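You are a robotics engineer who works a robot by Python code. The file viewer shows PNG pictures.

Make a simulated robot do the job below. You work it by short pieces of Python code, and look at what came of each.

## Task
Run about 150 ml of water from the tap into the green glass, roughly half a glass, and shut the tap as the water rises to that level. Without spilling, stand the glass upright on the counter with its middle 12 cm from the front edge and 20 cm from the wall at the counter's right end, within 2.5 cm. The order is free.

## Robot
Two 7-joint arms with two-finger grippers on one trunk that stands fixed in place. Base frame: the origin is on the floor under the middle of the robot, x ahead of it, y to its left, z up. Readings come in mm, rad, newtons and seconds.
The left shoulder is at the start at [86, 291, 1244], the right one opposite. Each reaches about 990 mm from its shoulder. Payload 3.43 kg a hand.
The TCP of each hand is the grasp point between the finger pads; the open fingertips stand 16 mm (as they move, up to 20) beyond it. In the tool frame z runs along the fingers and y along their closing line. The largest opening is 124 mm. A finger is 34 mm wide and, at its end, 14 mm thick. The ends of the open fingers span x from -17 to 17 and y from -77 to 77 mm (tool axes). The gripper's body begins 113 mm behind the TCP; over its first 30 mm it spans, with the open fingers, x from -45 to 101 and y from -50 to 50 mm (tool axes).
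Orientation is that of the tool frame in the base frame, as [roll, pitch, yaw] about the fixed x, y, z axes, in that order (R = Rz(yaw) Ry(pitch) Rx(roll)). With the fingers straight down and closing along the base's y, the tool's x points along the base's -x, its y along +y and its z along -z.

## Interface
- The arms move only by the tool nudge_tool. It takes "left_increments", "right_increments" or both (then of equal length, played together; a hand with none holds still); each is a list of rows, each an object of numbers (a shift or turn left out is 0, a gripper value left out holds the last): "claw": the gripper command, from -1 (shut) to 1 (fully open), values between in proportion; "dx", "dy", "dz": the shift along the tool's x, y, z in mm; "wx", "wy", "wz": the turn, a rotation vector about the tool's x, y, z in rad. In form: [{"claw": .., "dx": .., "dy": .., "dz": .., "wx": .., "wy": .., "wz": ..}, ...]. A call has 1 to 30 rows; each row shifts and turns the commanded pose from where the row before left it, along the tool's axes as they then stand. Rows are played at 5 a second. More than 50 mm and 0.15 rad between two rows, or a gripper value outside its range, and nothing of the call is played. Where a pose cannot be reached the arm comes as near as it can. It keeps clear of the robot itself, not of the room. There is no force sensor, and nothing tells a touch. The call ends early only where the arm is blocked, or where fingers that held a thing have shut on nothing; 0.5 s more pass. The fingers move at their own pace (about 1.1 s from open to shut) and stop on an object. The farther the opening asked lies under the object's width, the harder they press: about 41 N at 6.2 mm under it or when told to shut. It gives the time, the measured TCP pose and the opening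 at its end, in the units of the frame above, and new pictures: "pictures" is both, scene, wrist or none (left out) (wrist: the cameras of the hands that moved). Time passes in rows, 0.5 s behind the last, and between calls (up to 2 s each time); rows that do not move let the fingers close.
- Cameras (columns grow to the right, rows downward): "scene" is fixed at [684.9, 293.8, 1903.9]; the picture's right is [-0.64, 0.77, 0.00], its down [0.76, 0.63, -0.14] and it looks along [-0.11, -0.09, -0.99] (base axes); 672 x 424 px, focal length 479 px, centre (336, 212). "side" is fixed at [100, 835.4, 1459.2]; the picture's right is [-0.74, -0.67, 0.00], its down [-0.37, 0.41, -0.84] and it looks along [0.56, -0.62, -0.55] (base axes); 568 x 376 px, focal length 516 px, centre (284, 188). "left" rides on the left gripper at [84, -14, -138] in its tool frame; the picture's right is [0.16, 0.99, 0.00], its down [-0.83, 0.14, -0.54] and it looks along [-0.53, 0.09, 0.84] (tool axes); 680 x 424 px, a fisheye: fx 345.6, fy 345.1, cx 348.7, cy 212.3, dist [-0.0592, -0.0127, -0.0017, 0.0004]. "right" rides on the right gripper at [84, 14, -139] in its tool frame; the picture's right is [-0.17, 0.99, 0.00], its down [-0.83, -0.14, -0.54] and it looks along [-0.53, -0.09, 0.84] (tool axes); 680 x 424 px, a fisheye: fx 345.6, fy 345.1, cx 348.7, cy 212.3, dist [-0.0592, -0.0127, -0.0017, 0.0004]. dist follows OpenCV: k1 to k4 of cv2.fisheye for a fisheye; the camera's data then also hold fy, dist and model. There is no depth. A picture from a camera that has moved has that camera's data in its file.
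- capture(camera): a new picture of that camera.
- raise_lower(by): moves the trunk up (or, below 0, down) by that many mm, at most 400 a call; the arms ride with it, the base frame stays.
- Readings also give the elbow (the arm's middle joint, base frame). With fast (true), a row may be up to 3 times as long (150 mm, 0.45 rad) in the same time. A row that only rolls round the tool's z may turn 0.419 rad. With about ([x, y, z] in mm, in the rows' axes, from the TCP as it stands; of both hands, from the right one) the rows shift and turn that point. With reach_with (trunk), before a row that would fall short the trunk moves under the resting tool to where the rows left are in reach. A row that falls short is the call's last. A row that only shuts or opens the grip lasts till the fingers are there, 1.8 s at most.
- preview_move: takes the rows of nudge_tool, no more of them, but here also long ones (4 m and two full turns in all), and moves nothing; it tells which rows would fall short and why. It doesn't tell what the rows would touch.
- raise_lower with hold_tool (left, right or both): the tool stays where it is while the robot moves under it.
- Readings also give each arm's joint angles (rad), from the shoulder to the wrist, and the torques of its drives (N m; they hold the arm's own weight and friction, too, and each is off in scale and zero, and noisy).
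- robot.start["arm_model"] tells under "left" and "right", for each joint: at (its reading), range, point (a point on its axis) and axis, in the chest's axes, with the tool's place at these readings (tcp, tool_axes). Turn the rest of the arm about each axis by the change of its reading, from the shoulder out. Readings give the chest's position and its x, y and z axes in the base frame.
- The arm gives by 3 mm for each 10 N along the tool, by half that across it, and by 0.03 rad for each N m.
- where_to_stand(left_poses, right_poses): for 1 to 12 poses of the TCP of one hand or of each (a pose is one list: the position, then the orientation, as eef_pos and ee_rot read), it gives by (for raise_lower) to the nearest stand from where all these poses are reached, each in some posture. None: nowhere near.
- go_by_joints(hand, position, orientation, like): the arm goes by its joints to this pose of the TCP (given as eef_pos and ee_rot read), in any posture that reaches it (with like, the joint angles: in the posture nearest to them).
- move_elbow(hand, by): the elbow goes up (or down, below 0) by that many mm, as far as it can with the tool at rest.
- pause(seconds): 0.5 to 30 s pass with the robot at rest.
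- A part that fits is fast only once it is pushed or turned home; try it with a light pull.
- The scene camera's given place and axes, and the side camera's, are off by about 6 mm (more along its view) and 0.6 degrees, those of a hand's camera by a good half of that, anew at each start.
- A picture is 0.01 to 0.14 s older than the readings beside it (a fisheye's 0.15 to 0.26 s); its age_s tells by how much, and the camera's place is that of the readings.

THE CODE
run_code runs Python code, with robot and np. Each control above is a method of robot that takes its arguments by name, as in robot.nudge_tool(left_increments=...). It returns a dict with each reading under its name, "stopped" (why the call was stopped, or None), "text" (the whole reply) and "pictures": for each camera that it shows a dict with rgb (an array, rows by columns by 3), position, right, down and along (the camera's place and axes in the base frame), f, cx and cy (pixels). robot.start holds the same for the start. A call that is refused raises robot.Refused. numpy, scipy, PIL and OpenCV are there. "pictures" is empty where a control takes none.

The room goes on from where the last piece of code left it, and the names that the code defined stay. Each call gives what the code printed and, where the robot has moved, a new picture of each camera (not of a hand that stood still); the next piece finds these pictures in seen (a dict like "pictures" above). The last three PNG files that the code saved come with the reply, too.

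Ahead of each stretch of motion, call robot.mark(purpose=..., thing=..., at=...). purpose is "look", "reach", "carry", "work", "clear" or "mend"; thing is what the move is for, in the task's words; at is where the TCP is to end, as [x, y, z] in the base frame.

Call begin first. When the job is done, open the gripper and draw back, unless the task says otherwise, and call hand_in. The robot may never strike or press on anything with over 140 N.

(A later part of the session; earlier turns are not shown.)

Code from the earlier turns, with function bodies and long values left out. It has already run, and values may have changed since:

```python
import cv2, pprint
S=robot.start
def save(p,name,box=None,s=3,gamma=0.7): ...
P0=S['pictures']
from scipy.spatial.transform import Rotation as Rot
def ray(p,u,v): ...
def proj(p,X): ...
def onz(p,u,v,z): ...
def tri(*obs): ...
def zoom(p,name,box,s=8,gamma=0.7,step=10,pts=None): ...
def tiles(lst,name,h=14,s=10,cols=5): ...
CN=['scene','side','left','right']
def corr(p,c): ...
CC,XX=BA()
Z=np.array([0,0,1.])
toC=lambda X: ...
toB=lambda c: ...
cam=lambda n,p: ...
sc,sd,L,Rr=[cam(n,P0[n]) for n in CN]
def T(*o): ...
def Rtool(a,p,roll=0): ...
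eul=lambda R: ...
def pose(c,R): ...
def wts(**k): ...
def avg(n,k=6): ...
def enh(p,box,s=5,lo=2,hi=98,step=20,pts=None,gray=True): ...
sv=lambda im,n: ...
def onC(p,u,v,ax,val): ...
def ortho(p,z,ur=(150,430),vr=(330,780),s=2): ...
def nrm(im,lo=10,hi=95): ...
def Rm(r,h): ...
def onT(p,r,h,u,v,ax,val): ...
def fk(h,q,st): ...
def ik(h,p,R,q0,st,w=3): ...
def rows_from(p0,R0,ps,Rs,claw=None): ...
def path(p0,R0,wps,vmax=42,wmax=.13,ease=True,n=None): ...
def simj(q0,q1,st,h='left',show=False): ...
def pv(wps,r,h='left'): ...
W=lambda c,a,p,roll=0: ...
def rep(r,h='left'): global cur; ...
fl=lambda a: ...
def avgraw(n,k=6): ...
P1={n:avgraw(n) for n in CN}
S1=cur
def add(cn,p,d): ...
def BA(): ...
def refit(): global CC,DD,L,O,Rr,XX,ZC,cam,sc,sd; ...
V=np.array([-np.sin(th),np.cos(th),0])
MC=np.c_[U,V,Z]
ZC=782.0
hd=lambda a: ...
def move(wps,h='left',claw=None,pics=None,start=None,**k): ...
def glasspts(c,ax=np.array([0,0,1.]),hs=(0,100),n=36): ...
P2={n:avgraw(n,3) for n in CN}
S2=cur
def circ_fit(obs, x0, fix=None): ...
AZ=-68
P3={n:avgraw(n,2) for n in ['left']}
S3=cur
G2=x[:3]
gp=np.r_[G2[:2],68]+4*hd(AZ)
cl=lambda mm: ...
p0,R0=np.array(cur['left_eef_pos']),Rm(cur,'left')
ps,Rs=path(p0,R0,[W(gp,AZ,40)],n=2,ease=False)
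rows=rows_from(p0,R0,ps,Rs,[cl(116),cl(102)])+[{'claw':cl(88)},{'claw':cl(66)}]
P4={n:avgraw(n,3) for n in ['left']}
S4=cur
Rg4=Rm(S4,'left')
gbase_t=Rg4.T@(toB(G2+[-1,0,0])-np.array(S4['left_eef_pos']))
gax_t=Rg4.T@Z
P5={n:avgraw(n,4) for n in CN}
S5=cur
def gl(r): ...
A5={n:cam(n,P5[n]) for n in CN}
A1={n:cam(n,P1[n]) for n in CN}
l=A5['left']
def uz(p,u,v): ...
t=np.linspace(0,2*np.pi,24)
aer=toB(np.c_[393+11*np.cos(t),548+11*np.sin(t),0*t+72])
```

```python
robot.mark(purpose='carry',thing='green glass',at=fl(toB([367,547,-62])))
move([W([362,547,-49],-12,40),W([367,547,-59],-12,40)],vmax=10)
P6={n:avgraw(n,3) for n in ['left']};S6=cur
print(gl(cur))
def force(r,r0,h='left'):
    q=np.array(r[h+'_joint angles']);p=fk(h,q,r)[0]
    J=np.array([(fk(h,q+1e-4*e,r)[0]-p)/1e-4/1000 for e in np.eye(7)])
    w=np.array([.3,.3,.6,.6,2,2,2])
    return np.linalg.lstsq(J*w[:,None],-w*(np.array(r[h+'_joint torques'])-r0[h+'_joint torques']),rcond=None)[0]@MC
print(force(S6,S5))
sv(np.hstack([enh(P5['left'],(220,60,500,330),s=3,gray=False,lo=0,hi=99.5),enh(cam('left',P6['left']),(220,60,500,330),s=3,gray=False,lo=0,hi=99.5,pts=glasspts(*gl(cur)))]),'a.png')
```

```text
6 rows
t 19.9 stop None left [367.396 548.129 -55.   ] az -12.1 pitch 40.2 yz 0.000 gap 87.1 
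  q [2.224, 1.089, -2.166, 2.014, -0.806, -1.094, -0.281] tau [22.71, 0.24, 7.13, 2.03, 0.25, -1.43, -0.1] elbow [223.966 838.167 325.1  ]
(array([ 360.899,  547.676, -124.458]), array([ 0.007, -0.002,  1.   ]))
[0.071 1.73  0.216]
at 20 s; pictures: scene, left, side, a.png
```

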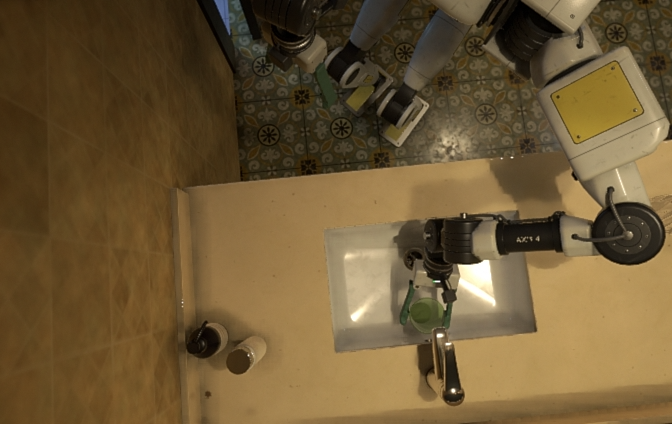

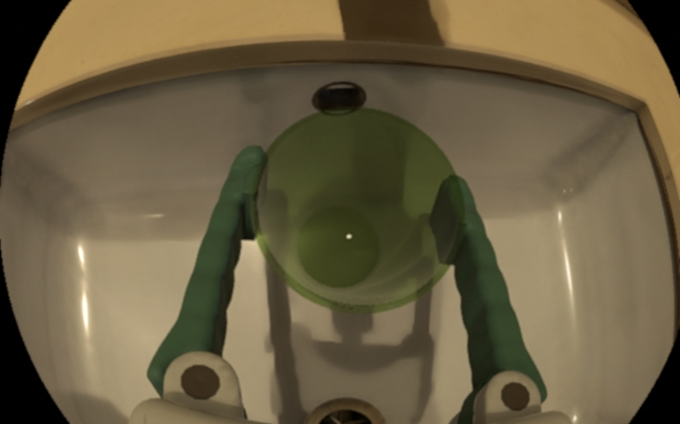

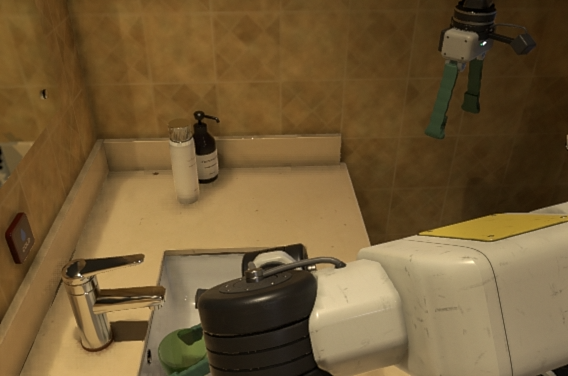

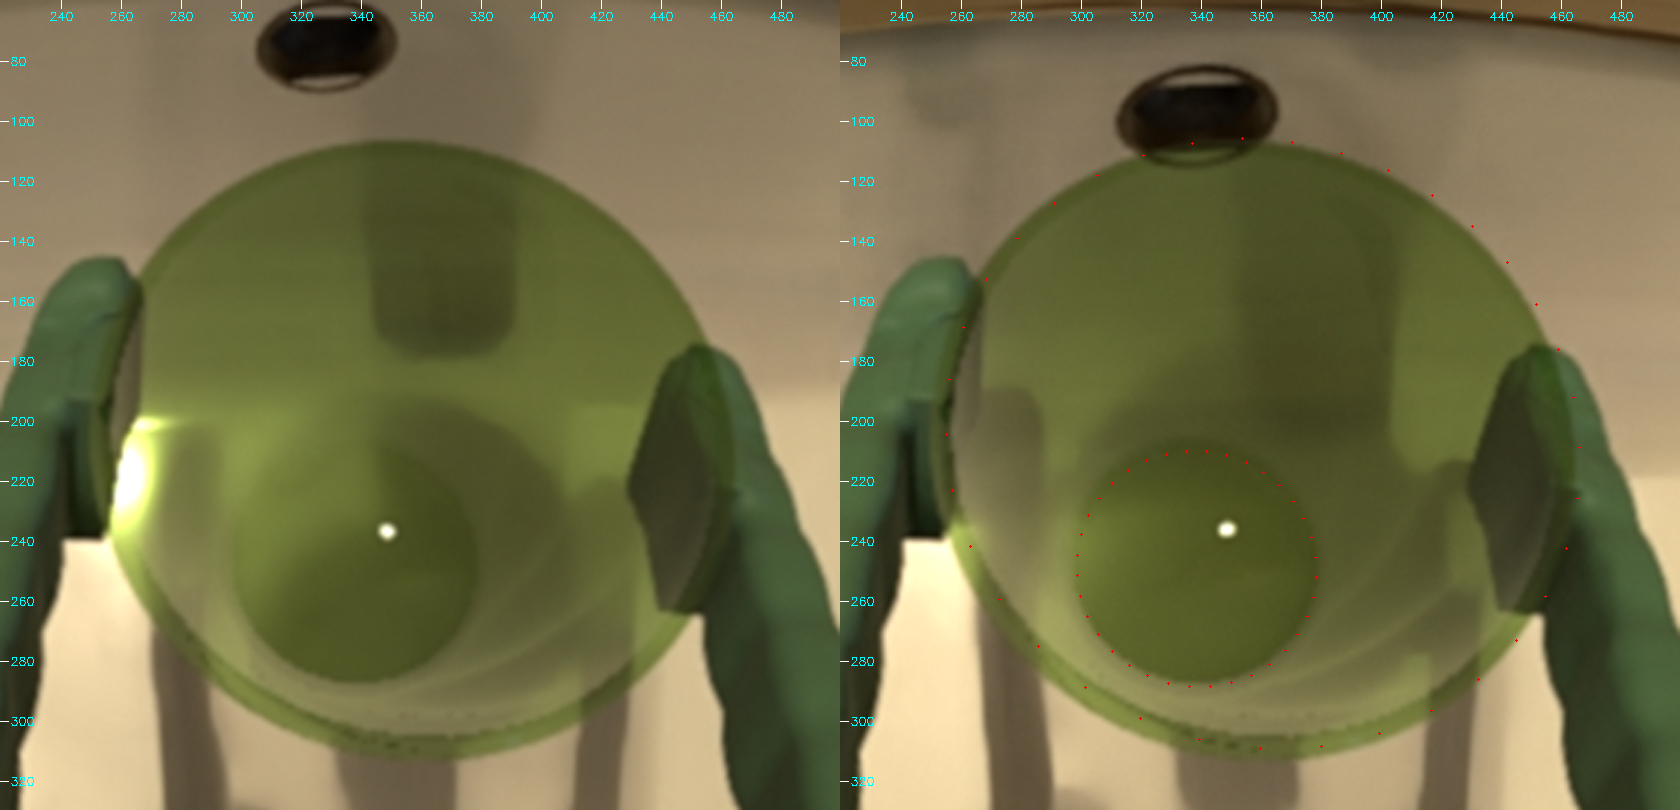

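```python
def shift(d,n=1,claw=None,h='left',pics=None):
    R=Rm(cur,h);t=R.T@(MC@np.array(d,float))/n
    row=dict(dx=float(t[0]),dy=float(t[1]),dz=float(t[2]))
    if claw is not None:row['claw']=claw
    a={h+'_increments':[dict(row) for i in range(n)]}
    if pics:a['pictures']=pics
    return rep(robot.nudge_tool(**a),h)
def dot(p):
    g=np.asarray(p['rgb'],float)[200:280,320:380,2];g=cv2.GaussianBlur(g,(0,0),1);w=np.clip(g-g.max()*.7,0,None)
    yy,xx=np.mgrid[200:280,320:380];return np.array([(w*xx).sum(),(w*yy).sum()])/w.sum()
print(dot(P5['left']),dot(P6['left']))
for i in range(2):
    shift([0,0,-6],2)
    F=force(cur,S6);p=robot.capture(camera='left')['pictures']['left'];print(gl(cur)[0],F,dot(p))
    if F[2]>4 or np.linalg.norm(dot(p)-dot(P6['left']))>2:break
P7={n:avgraw(n,3) for n in ['left']};S7=cur
sv(np.hstack([enh(P6['left'],(220,60,500,330),s=3,gray=False,lo=0,hi=99.5),enh(cam('left',P7['left']),(220,60,500,330),s=3,gray=False,lo=0,hi=99.5,pts=glasspts(*gl(cur)))]),'a.png')
```

```text
[348.605 236.636] [348.444 235.99 ]
t 20.6 stop None left [367.605 547.491 -62.4  ] az -11.9 pitch 40.2 yz -0.001 gap 87.1 
  q [2.213, 1.082, -2.173, 2.004, -0.778, -1.098, -0.297] tau [22.7, 0.41, 6.95, 1.57, 0.25, -1.3, -0.08] elbow [221.548 835.776 319.9  ]
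[ 361.129  547.123 -131.86 ] [-1.281  0.474  1.634] [348.434 235.939]
t 21.4 stop None left [367.18  547.494 -66.4  ] az -12.3 pitch 40.0 yz 0.003 gap 87.1 
  q [2.157, 1.1, -2.11, 1.997, -0.759, -1.108, -0.344] tau [19.28, 1.37, 5.76, 1.07, 0.18, -0.81, -0.1] elbow [222.436 842.701 311.8  ]
[ 360.781  546.85  -135.865] [-3.03   0.8    6.269] [348.364 235.981]
at 21 s; pictures: scene, left, side, a.png
```

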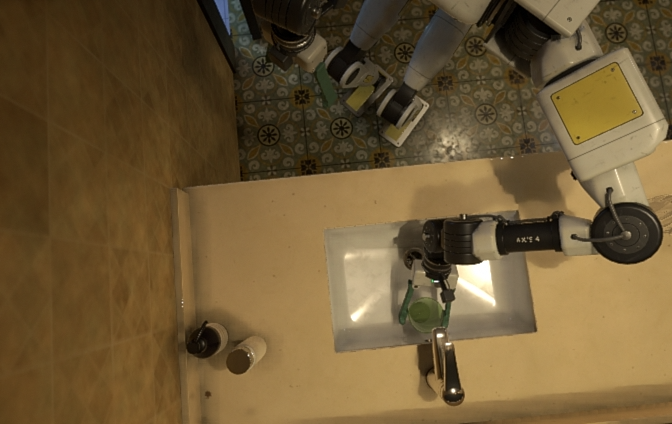

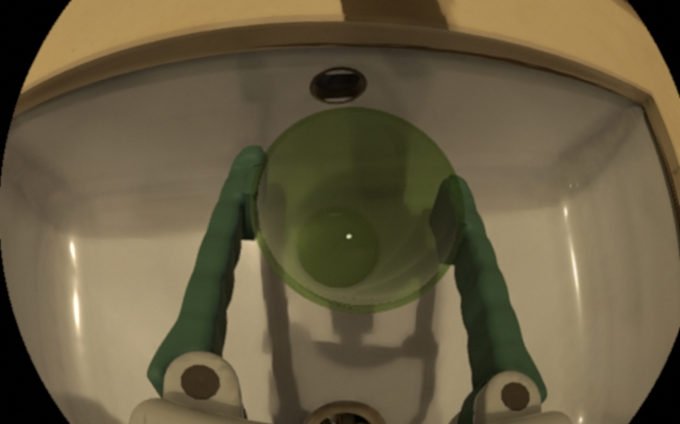

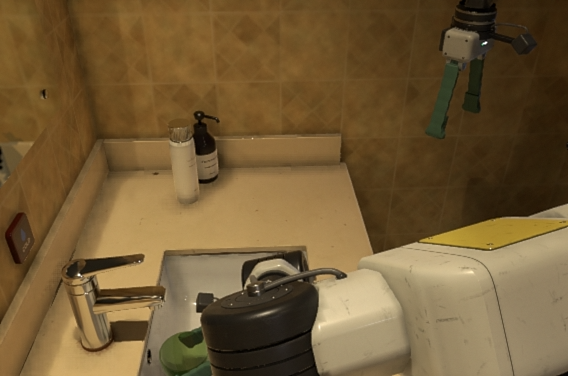

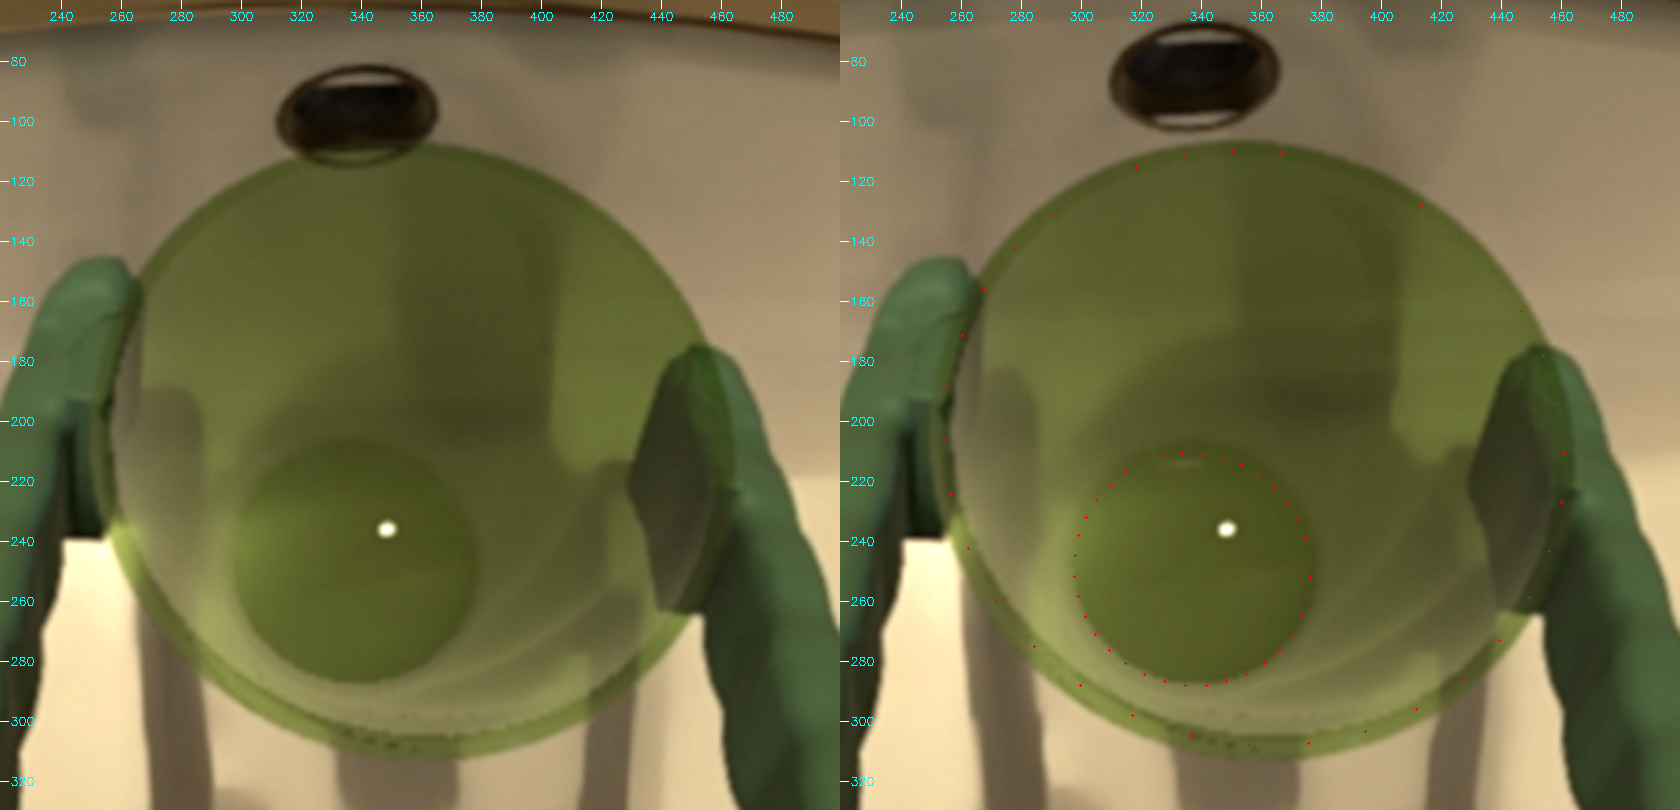

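```python
robot.mark(purpose='clear',thing='green glass',at=fl(cur['left_eef_pos']))
rep(robot.nudge_tool(left_increments=[{'claw':cl(86)},{'claw':cl(96)}]))
print(force(cur,S6))
P8={n:avgraw(n,3) for n in ['left']};S8=cur
sv(enh(cam('left',P8['left']),(200,60,520,350),s=4,gray=False,lo=0,hi=99.5,pts=glasspts(*gl(cur))),'a.png')
```

```text
t 22.3 stop None left [367.466 548.058 -67.1  ] az -12.0 pitch 40.0 yz 0.001 gap 96.2 
  q [2.155, 1.1, -2.115, 1.995, -0.745, -1.11, -0.351] tau [21.65, 1.36, 6.78, 2.22, 0.34, -1.07, -0.13] elbow [222.436 842.701 311.8  ]
[-0.102  0.579  1.866]
at 22 s; pictures: scene, left, side, a.png
```

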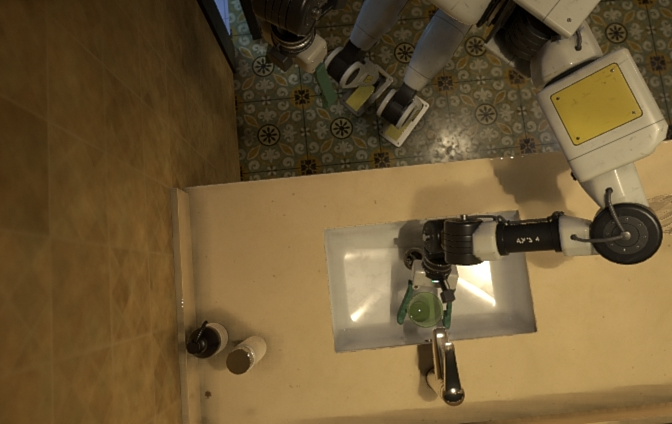

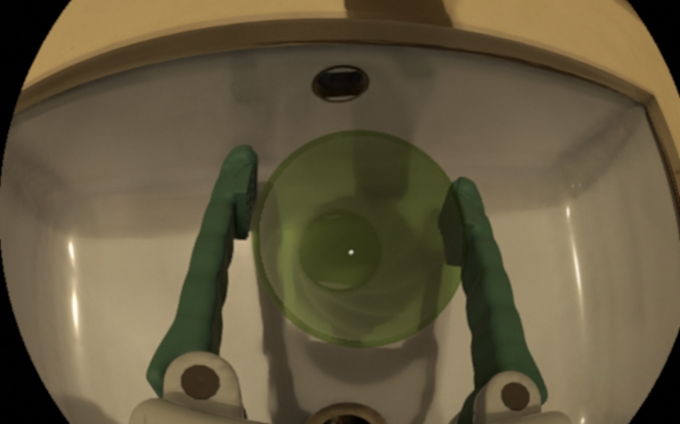

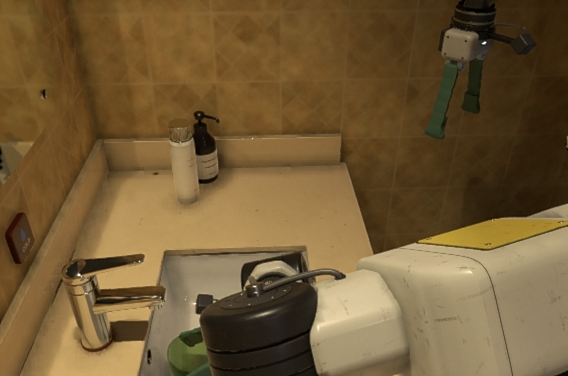

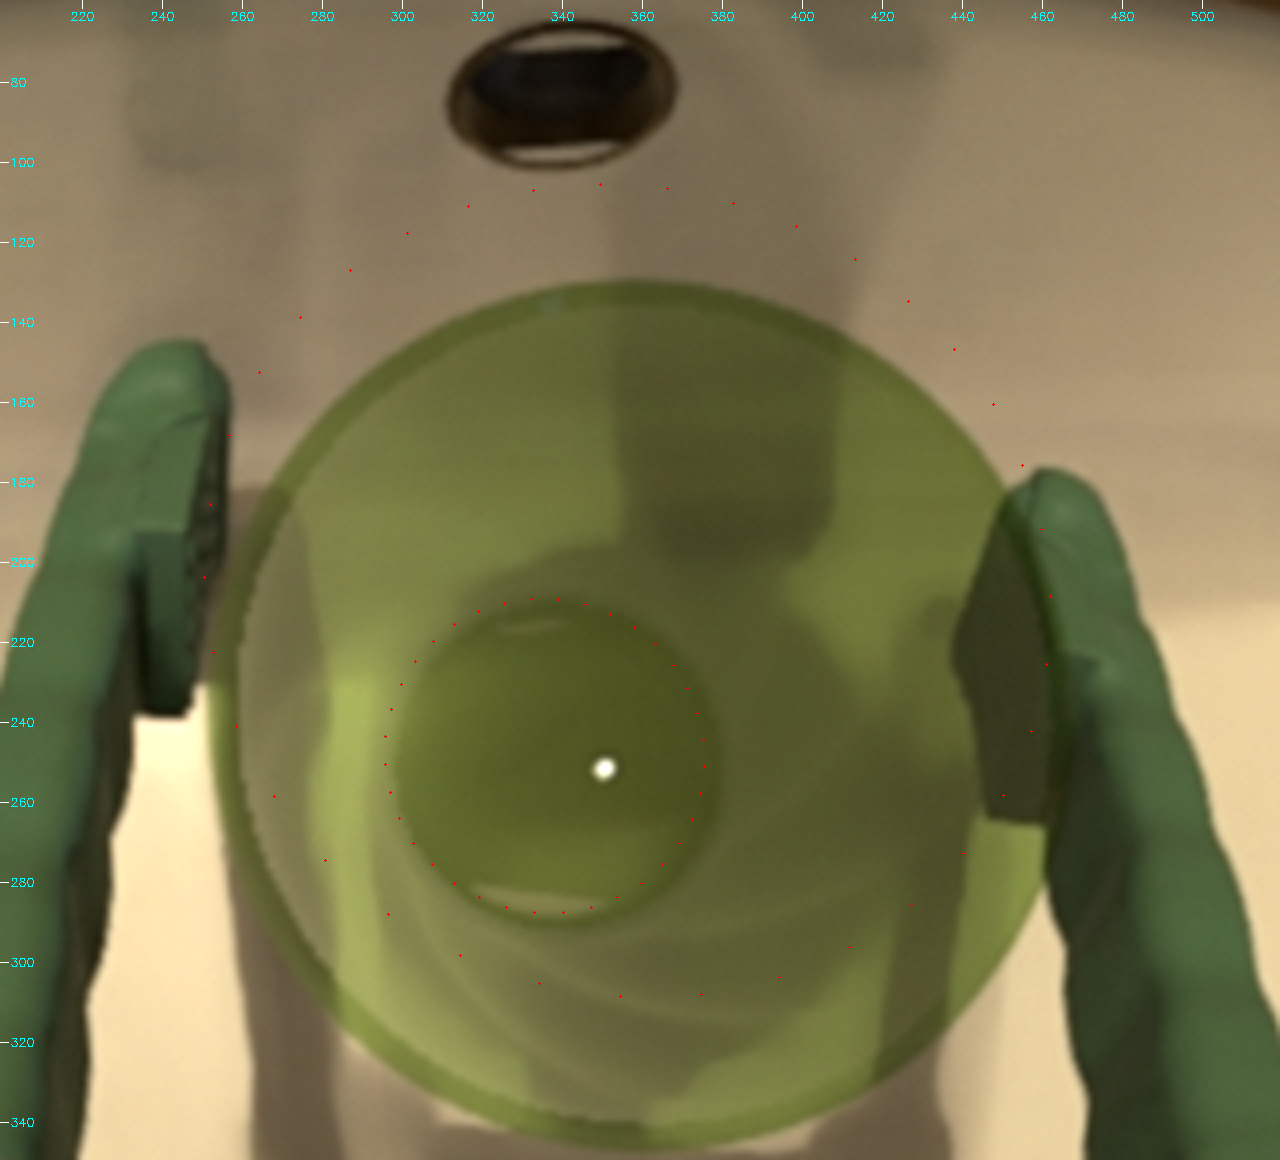

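```python
l=cam('left',P8['left'])
print('H pred',proj(l,XX['H']),'seen 340,83.5')
ob=[(l,u,v,1) for u,v in[(251.5,235),(266,185),(305,143),(357,128.8),(410,144),(450,183),(468.5,240),(455,291),(418,333),(362,347.5),(305,333),(266,291)]]+[(l,u,v,0) for u,v in[(298,250),(380.5,250),(339,209.8),(339,291.5)]]
x,e=circ_fit(ob,np.array([358,547,-138,-.1,0,100.2,42.9,27]),[99,99,3,.2,.2,.1,.1,1]);print(x,e)
ax=np.array([x[3],x[4],1]);ax/=np.linalg.norm(ax);print('rim centre',x[:3]+100.2*ax,np.degrees(np.arccos(ax[2])))
GB,GA=x[:3],ax
print(toC(onz(cam('scene',seen['scene']),425,310,ZC-38)))
s_=cam('side',seen['side']);sv(np.hstack([enh(s_,(130,286,220,376),s=9,gray=False,lo=0,hi=100,pts=glasspts(GB,GA)),enh(cam('scene',seen['scene']),(380,270,470,360),s=9,gray=False,lo=0,hi=100,pts=glasspts(GB,GA))]),'a.png')
```

```text
H pred [337.513  86.743] seen 340,83.5
[ 359.36   545.251 -138.574   -0.127    0.02   100.198   42.898   27.441] 0.7181152769951944
rim centre [346.776 547.19  -39.187] 7.300307464149171
[347.345 548.234 -38.   ]
at 22 s; pictures: a.png
```

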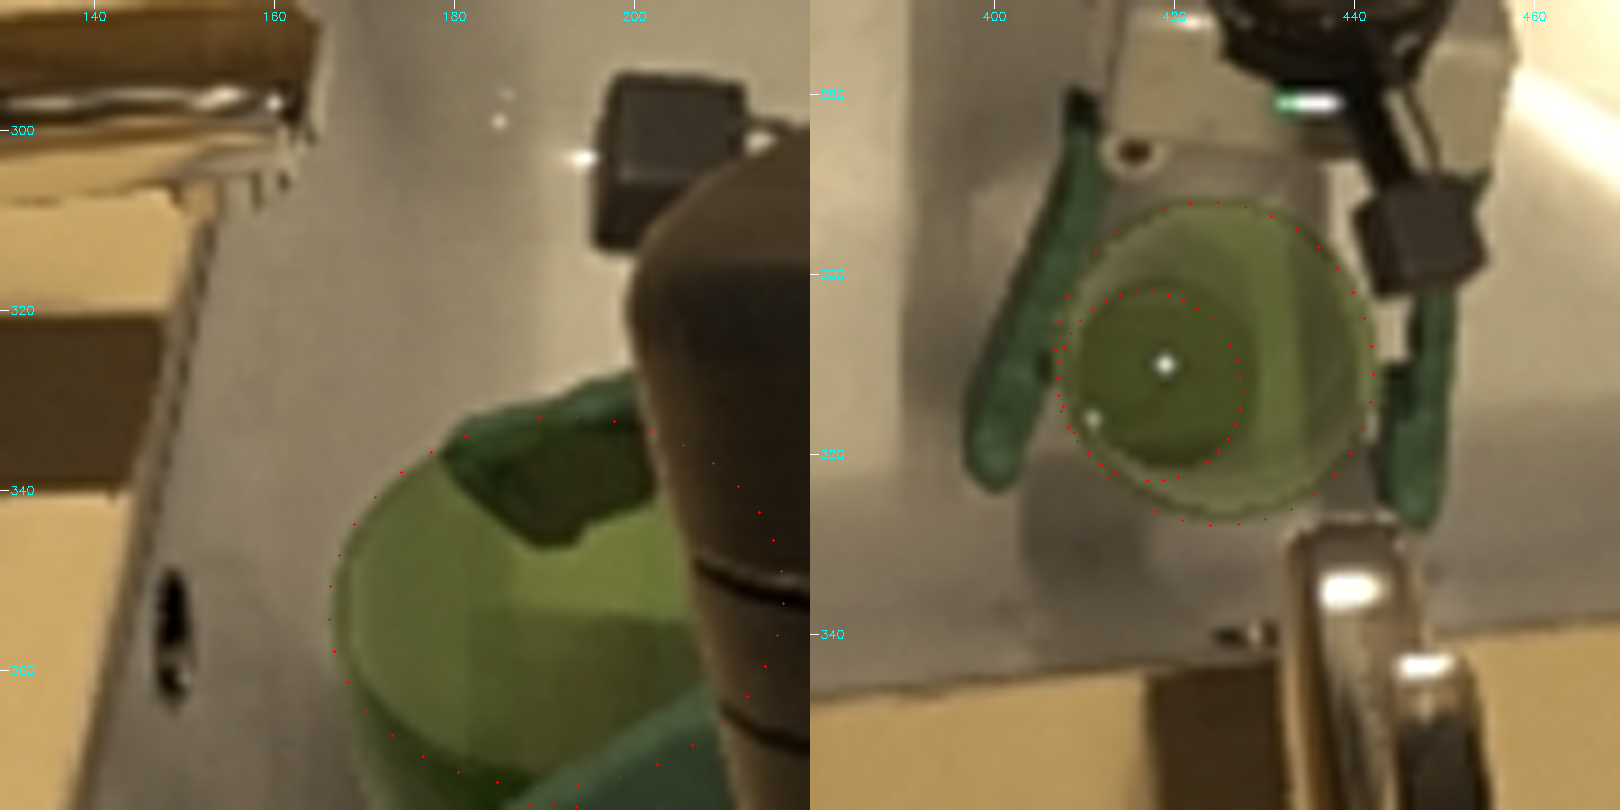

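```python
for uv in[(443.3,350),(454.5,350),(443,365),(457,365),(448,341.7)]:print(onC(sc,*uv,2,169 if uv[1]<355 else 164))
for a,p in((0,45),(-8,45),(-12,40),(-12,50)):
    Rl=Rtool(a,p);tl=np.array([414,548.4,167])-14*Rl[:,2]@MC
    wps=[W([315,559,-35],-12,40),W([295,560,80],-12,40),W([335,555,172],a,p),W(tl,a,p)]
    ps,Rs=path(np.array(cur['left_eef_pos']),Rm(cur,'left'),wps,vmax=35)
    print(a,p,tl,robot.preview_move(left_increments=rows_from(np.array(cur['left_eef_pos']),Rm(cur,'left'),list(ps)+[toB(tl+[14,0,30])],list(Rs)+[Rtool(a,p+20)]))['text'])
    print(ik('left',toB(tl),Rl,np.array(cur['left_joint angles']),cur))
```

```text
[409.793 537.181 169.   ]
[412.002 558.716 169.   ]
[438.456 533.873 164.   ]
[441.221 560.818 164.   ]
[395.256 548.316 169.   ]
0 45 [404.101 548.4   176.899] left hand would fall short: row 8, 9, 10 (row 8: joint 1, 5 at its end (1 is at the shoulder); short by 10.0 mm and 0.017 rad; another posture of the arm reaches the last pose; with reach_with the robot looks for a place from which the rows are in reach)
(array([ 2.929,  0.922, -2.296,  1.998, -1.436, -0.453,  0.2  ]), np.float64(0.08949275997605594))
-8 45 [404.197 549.778 176.899] left hand would fall short: row 8, 9 (row 8: joint 1, 5 at its end (1 is at the shoulder); short by 6.0 mm and 0.0 rad; another posture of the arm reaches the last pose; with reach_with the robot looks for a place from which the rows are in reach)
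(array([ 2.854,  1.074, -2.128,  2.037, -1.436, -0.52 , -0.027]), np.float64(0.0820327606708914))
-12 40 [403.51  550.63  175.999] left hand would fall short: row 13 (row 13: joint 6 at its end (1 is at the shoulder); short by 21.0 mm and 0.227 rad; another posture of the arm reaches the last pose; with reach_with the robot looks for a place from which the rows are in reach)
(array([ 2.752,  1.158, -2.011,  2.108, -1.436, -0.663, -0.099]), np.float64(0.08030723249675517))
-12 50 [405.198 550.271 177.725] left hand would fall short: row 9 (row 9: joint 1, 5 at its end (1 is at the shoulder); short by 23.0 mm and 0.052 rad; another posture of the arm reaches the last pose; with reach_with the robot looks for a place from which the rows are in reach)
(array([ 2.803,  1.133, -2.005,  1.982, -1.436, -0.426, -0.206]), np.float64(0.06699270435651804))
at 22 s; pictures: scene, side
```

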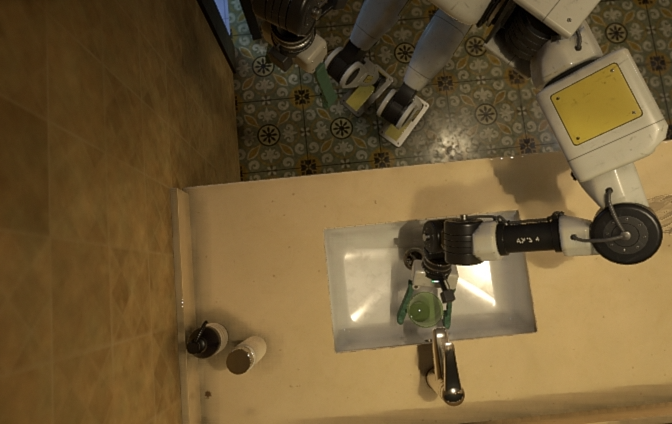

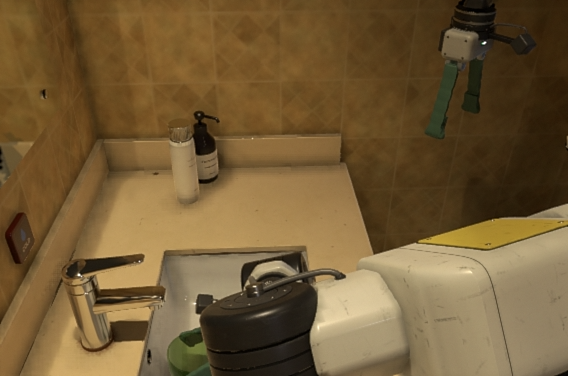

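```python
HINGE=np.array([496,548.4,140.]);GP=np.array([414,548.2,167.])
def lever(deg,a,p,k=1):
    Rv=Rot.from_rotvec(np.radians(deg)*np.array([0,1,0])).as_matrix()
    g=HINGE+Rv@(GP-HINGE)
    R=Rot.from_rotvec(np.radians(deg*k)*V).as_matrix()@Rtool(a,p)
    return toB(g)-14*R[:,2],R
print(toC(lever(20,0,40)[0]))
for a,p in((-10,35),(-15,35),(-15,30),(-20,35),(-15,40),(-20,40)):
  for k in(1,0):
    wps=[W([315,559,-35],-14,40),W([300,562,80],-24,p),W([340,563,172],a-6,p),lever(0,a,p)]
    ps,Rs=path(np.array(cur['left_eef_pos']),Rm(cur,'left'),wps,vmax=35)
    ex=[lever(d,a,p,k) for d in(5,10,15,20,25)]
    print(a,p,k,len(ps),robot.preview_move(left_increments=rows_from(np.array(cur['left_eef_pos']),Rm(cur,'left'),list(ps)+[e[0] for e in ex],list(Rs)+[e[1] for e in ex]))['text'][:130])
  print(ik('left',*lever(0,a,p),np.array(cur['left_joint angles']),cur),ik('left',*lever(15,a,p),np.array(cur['left_joint angles']),cur))
```

```text
[421.18  548.2   205.542]
-10 35 1 12 every row is in reach
-10 35 0 12 every row is in reach
(array([ 2.807,  1.096, -2.153,  2.15 , -1.436, -0.768,  0.054]), np.float64(0.11574674102184845)) (array([ 2.845,  1.132, -2.007,  1.944, -1.436, -0.394, -0.193]), np.float64(0.06995484144932643))
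-15 35 1 12 every row is in reach
-15 35 0 12 every row is in reach
(array([ 2.648,  1.228, -1.915,  2.166, -1.397, -0.797, -0.179]), np.float64(0.06938306431456187)) (array([ 2.723,  1.218, -1.824,  1.956, -1.43 , -0.409, -0.336]), np.float64(0.05243893755495513))
-15 30 1 12 every row is in reach
-15 30 0 12 every row is in reach
(array([ 2.615,  1.234, -1.934,  2.206, -1.376, -0.929, -0.15 ]), np.float64(0.08919209028297233)) (array([ 2.707,  1.241, -1.833,  2.029, -1.405, -0.52 , -0.296]), np.float64(0.05273312929067556))
-20 35 1 12 every row is in reach
-20 35 0 12 every row is in reach
(array([ 2.612,  1.323, -1.858,  2.179, -1.263, -0.778, -0.407]), np.float64(0.048861949698166825)) (array([ 2.705,  1.284, -1.79 ,  1.967, -1.359, -0.385, -0.472]), np.float64(0.05272329697364941))
-15 40 1 12 every row is in reach
-15 40 0 12 every row is in reach
(array([ 2.674,  1.217, -1.897,  2.116, -1.416, -0.672, -0.214]), np.float64(0.05910206197216895)) (array([ 2.772,  1.187, -1.868,  1.877, -1.436, -0.296, -0.378]), np.float64(0.05964597187821725))
-20 40 1 12 every row is in reach
-20 40 0 12 every row is in reach
(array([ 2.648,  1.296, -1.85 ,  2.127, -1.32 , -0.654, -0.4  ]), np.float64(0.04949240330460293)) (array([ 2.721,  1.247, -1.79 ,  1.884, -1.398, -0.281, -0.504]), np.float64(0.05581726582197485))
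at 22 s; pictures: scene, side
```

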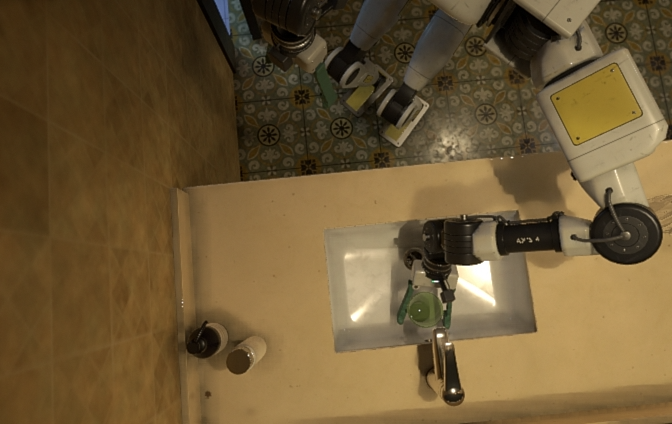

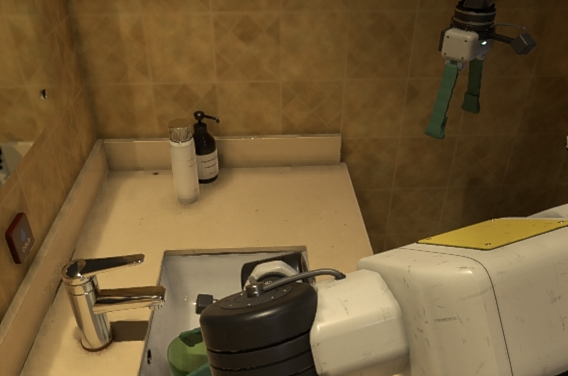

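```python
LA,LP=-12,35
wps=[W([328,553,-15],-12,40),W([308,560,85],-22,37),W([342,562,172],LA-6,LP),lever(0,LA,LP)]
p0,R0=np.array(cur['left_eef_pos']),Rm(cur,'left')
ps,Rs=path(p0,R0,wps,vmax=32)
claws=[cl(116) if toC(p)[2]<45 else cl(54) for p in ps]
rows=[{'claw':cl(116)}]+rows_from(p0,R0,ps,Rs,claws)
t=robot.preview_move(left_increments=rows)['text'];print(len(rows),t)
assert 'every' in t
robot.mark(purpose='reach',thing='tap',at=fl(ps[-1]))
rep(robot.nudge_tool(left_increments=rows))
P9={n:avgraw(n,5) for n in CN};S9=cur;A9={n:cam(n,P9[n]) for n in CN}
lv=toB([[395.5,548.3,171],[410,537.2,169],[412,558.7,169],[438.5,533.9,164],[441,560.8,164],GP,[496,548,156]])
sv(enh(A9['left'],(220,0,500,424),s=3,gray=False,lo=0,hi=99.5,pts=np.r_[lv,glasspts(GB,GA)]),'a.png')
sv(np.hstack([enh(A9['side'],(130,286,220,376),s=7,gray=False,lo=0,hi=100,pts=glasspts(GB,GA,hs=(60,))),enh(A9['scene'],(380,270,470,360),s=7,gray=False,lo=0,hi=100,pts=glasspts(GB,GA,hs=(60,))),enh(A9['right'],(570,105,660,195),s=7,gray=False,lo=0,hi=100,pts=glasspts(GB,GA,hs=(60,)))]),'b.png')
```

```text
14 every row is in reach
t 26.1 stop None left [401.212 550.904 172.9  ] az -11.9 pitch 34.9 yz -0.001 gap 54.0 
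  q [2.82, 1.134, -2.157, 2.166, -1.396, -0.777, -0.021] tau [19.7, -8.3, 7.73, -2.14, -0.1, -1.26, -0.11] elbow [204.839 869.036 429.8  ]
at 26 s; pictures: scene, left, side, a.png, b.png
```

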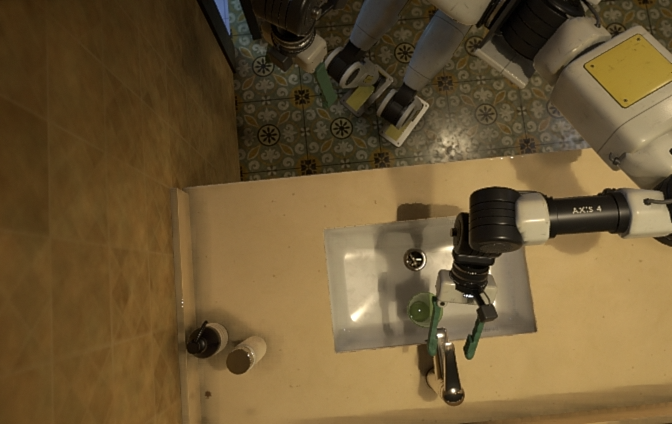

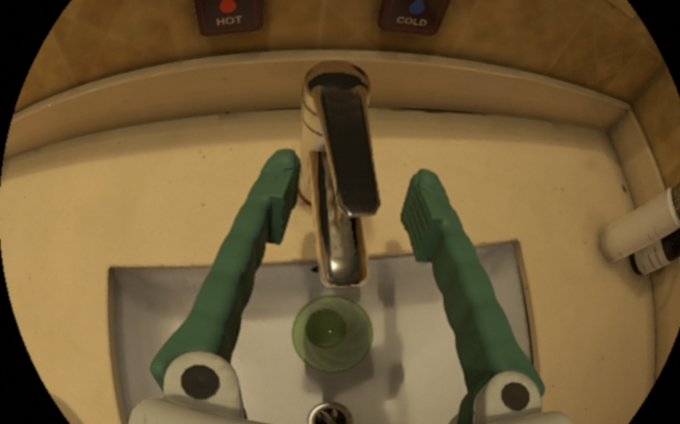

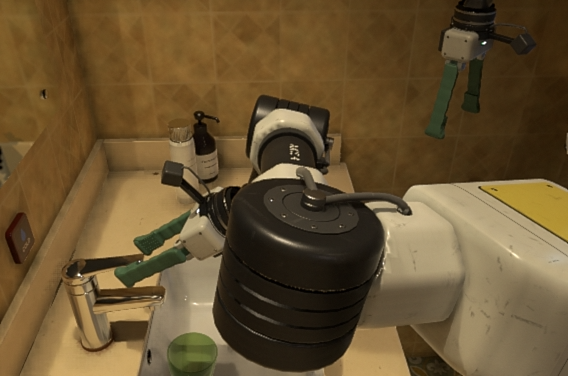

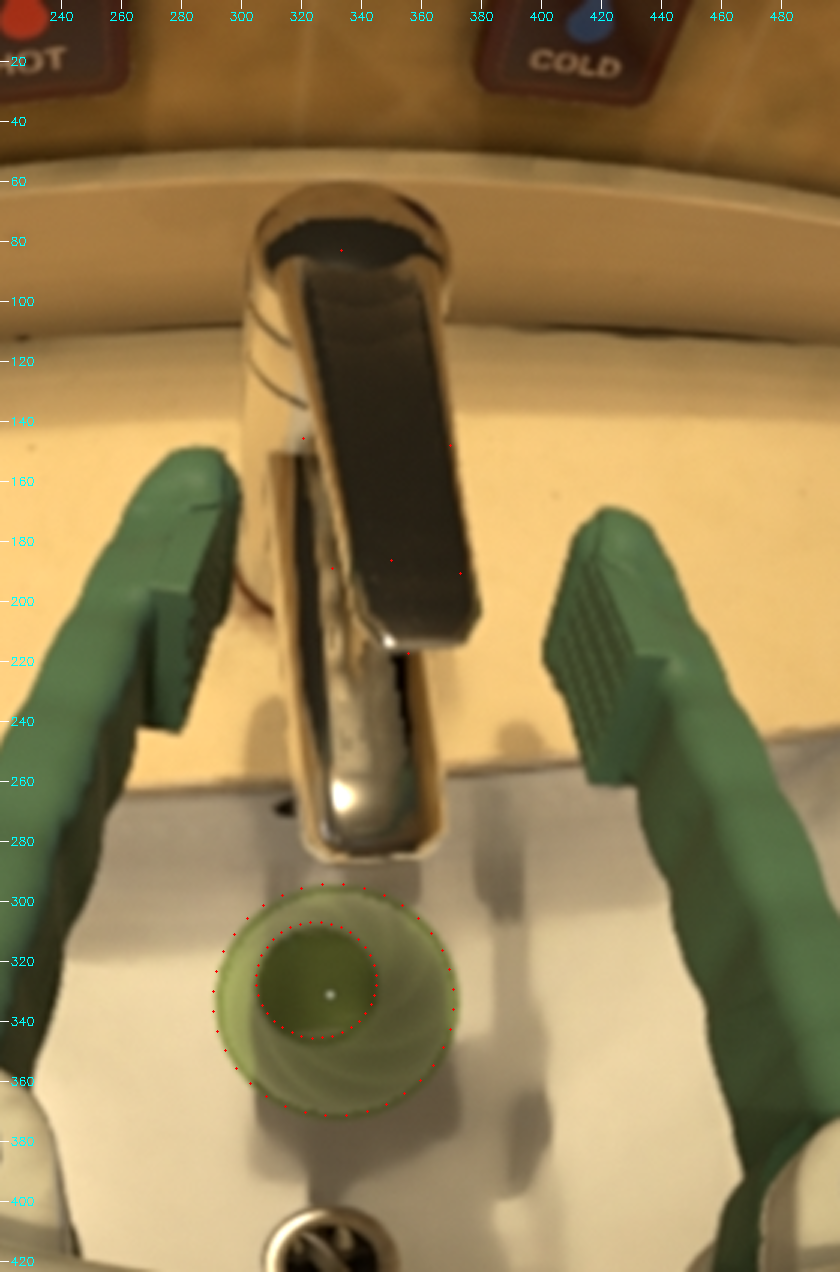

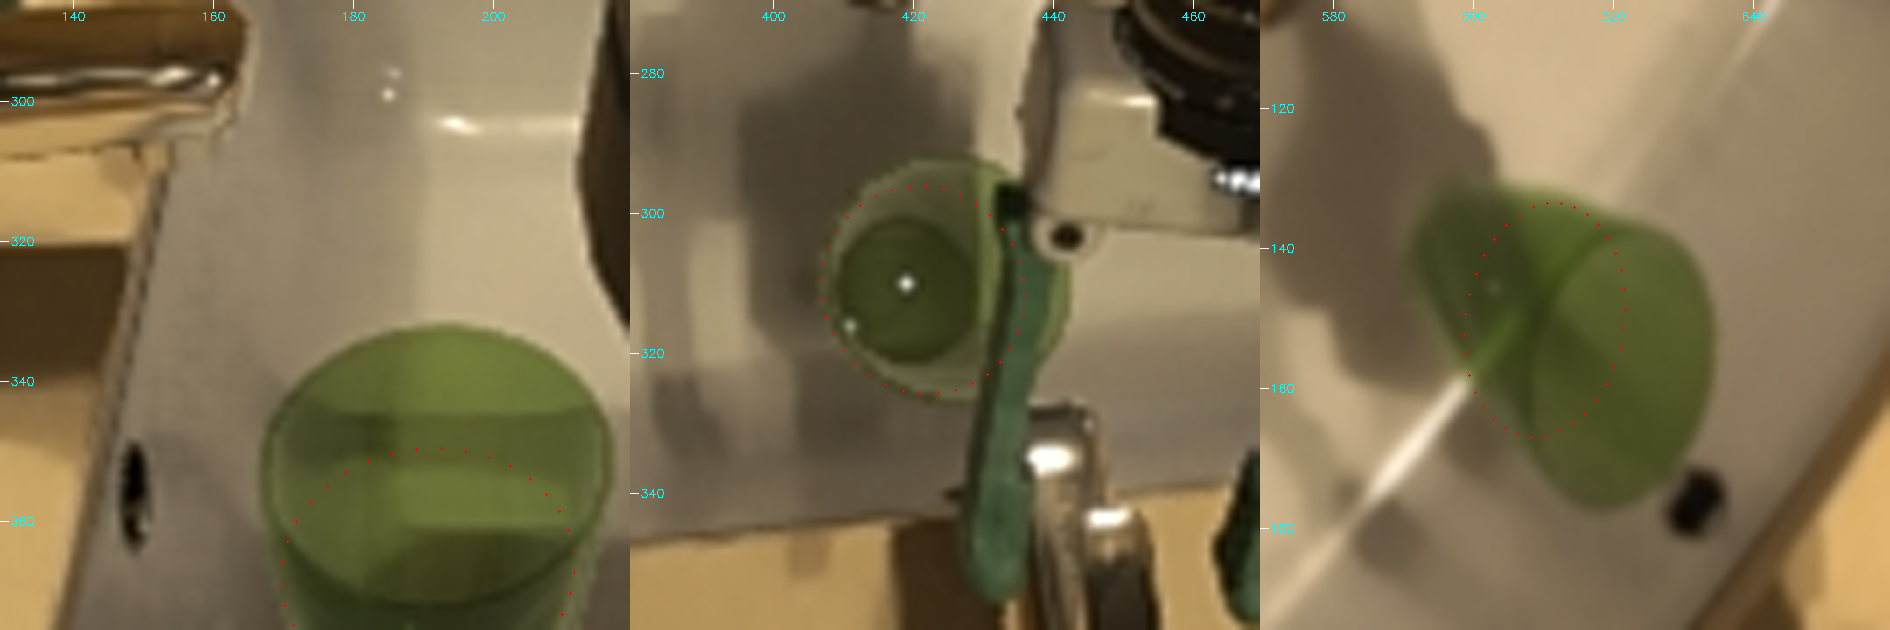

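```python
l=A9['left'];R=Rm(cur,'left');tp=np.array(cur['left_eef_pos'])
print('lever tip',T((sc,448,341.7),(sd,143.5,257.5),(L,423.5,195.5),(l,361.5,215.5)))
# hand camera in the tool frame (nominal mount + fitted correction)
def toolcam(p):
    q=dict(p);q['position']=np.array([84,-14,-138.]);M=Rot.from_matrix([ (Rm(s,'left').T@np.c_[P['left']['right'],P['left']['down'],P['left']['along']]) for s,P in PAIRS]).mean().as_matrix()
    q['right'],q['down'],q['along']=M.T;return corr(q,CC['left'])
PAIRS=[(S,P0),(S1,P1),(S2,P2),(S3,P3),(S4,P4),(S5,P5),(S6,P6),(S7,P7),(S8,P8),(S9,P9)]
print(np.array([Rm(s,'left').T@(P['left']['position']-s['left_eef_pos']) for s,P in PAIRS]).T)
tc=toolcam(P9['left'])
E=[]
for uv in[(334.5,180),(377,185)]:
    X=onC(l,*uv,2,168);d=np.linalg.norm(toB(X)-l['position']);o,dd=ray(tc,*uv);E.append(o+dd*d);print(X,E[-1])
dy=float(np.mean(E,0)[1]);print(dy)
assert abs(dy)<6
robot.mark(purpose='reach',thing='tap',at=fl(tp+R[:,1]*dy))
rep(robot.nudge_tool(left_increments=[{'dy':dy,'claw':cl(34)},{'claw':cl(12)}]))
S10=cur;print(force(cur,S9))
P10={n:avgraw(n,5) for n in CN};A10={n:cam(n,P10[n]) for n in CN}
sv(np.hstack([enh(A10['left'],(250,50,460,390),s=3,gray=False,lo=0,hi=99.5),enh(A10['side'],(50,200,220,370),s=6,gray=False,lo=0,hi=100)]),'a.png')
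```

```text
lever tip (array([395.782, 547.618, 172.736]), [1.1, 1.0, 1.5, 1.9])
[[  81.724   83.18    84.11    84.389   82.866   83.158   82.625   85.462   83.393   83.691]
 [ -15.252  -14.91   -14.387  -14.918  -13.647  -14.132  -14.123  -13.142  -12.675  -13.016]
 [-138.091 -135.871 -137.266 -138.179 -138.093 -138.372 -136.397 -139.141 -136.432 -138.886]]
[417.41  555.918 168.   ] [ 4.871 -8.979 15.901]
[413.548 534.42  168.   ] [ 5.279 12.854 16.391]
1.9376701631464153
t 26.9 stop None left [400.564 548.857 172.7  ] az -11.8 pitch 34.9 yz -0.002 gap 23.1 
  q [2.817, 1.124, -2.155, 2.166, -1.401, -0.777, -0.009] tau [19.72, -8.56, 7.67, -2.29, 0.0, -1.11, -0.09] elbow [202.645 868.696 430.2  ]
[-0.291  0.49   0.771]
at 27 s; pictures: scene, left, side, a.png
```

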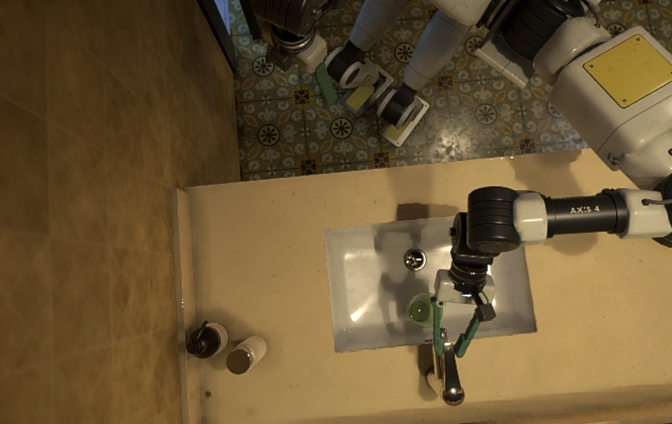

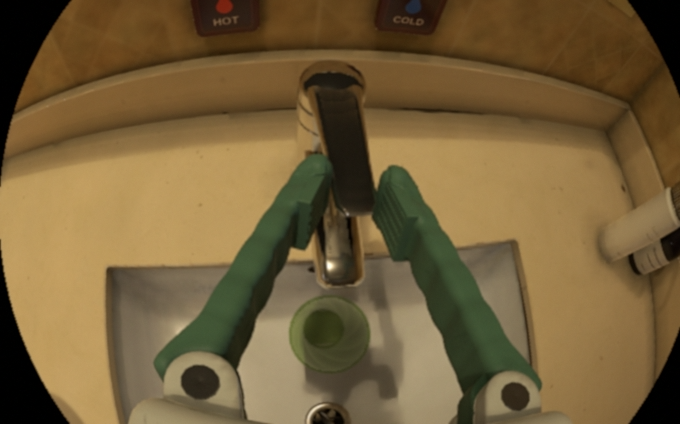

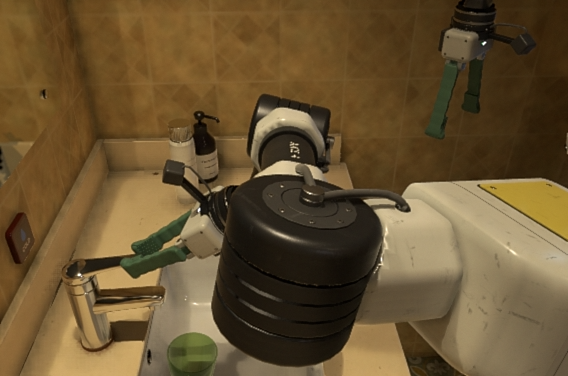

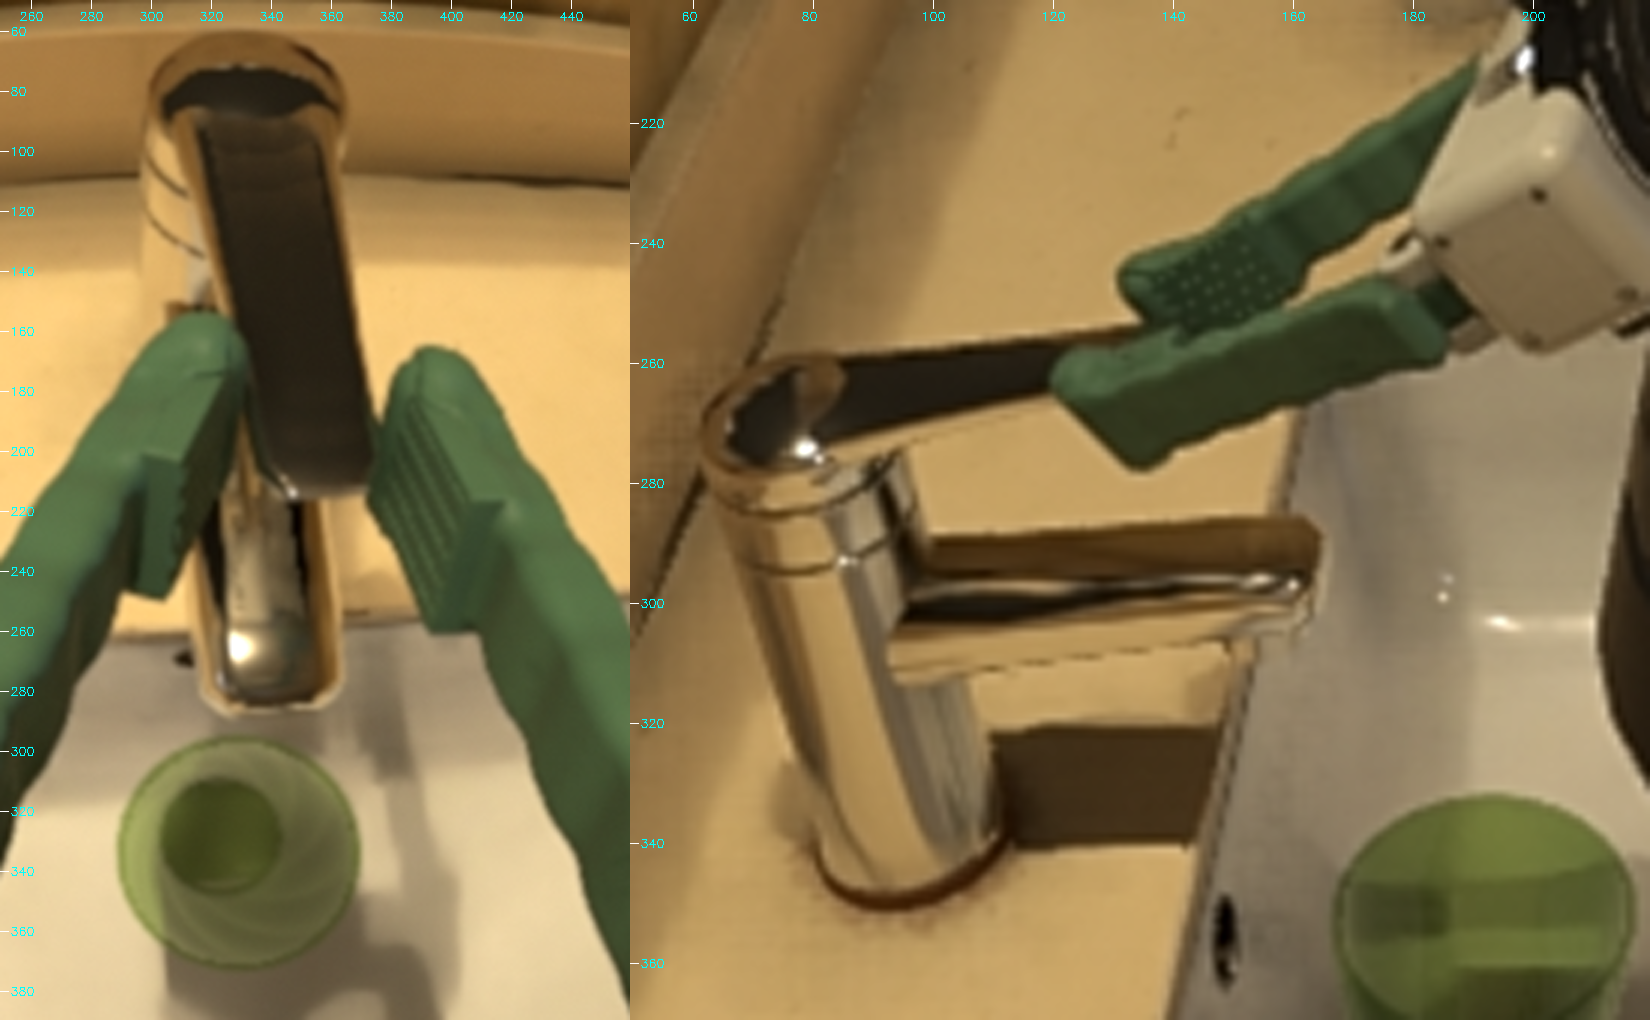

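```python
Rl=Rm(S10,'left');hinge_t=Rl.T@(toB(HINGE)-np.array(S10['left_eef_pos']));ax_t=Rl.T@V
ANG=0
def turn(deg,n=2,pics=None,extra=[]):
    global ANG
    w=ax_t*np.radians(deg)/n
    a=dict(left_increments=[dict(wx=float(w[0]),wy=float(w[1]),wz=float(w[2])) for i in range(n)]+extra,about=fl(hinge_t))
    if pics:a['pictures']=pics
    r=rep(robot.nudge_tool(**a));ANG+=deg;print('ANG',ANG,'F',force(r,S9));return r
def snap(names=CN):return {n:cam(n,robot.capture(camera=n)['pictures'][n]) for n in names}
def show(Q,name,hs=None):
    pts=None if hs is None else hs
    sv(np.hstack([enh(Q['side'],(110,256,230,376),s=6,gray=False,lo=0,hi=100,pts=pts),enh(Q['left'],(270,250,390,370),s=6,gray=False,lo=0,hi=100,pts=pts),enh(Q['right'],(580,105,680,225),s=6,gray=False,lo=0,hi=100,pts=pts)]),name)
robot.mark(purpose='work',thing='tap',at=fl(lever(4,LA,LP)[0]))
turn(4,3)
Q1=snap();show(Q1,'a.png')
```

```text
t 27.9 stop None left [403.181 548.913 178.6  ] az -12.4 pitch 38.8 yz 0.011 gap 22.9 
  q [2.805, 1.152, -2.075, 2.126, -1.41, -0.675, -0.079] tau [21.17, -9.82, 8.64, -2.94, 0.15, -1.52, -0.17] elbow [199.286 874.796 429.1  ]
ANG 4 F [-0.983  1.112 -1.077]
at 30 s; pictures: scene, left, side
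```

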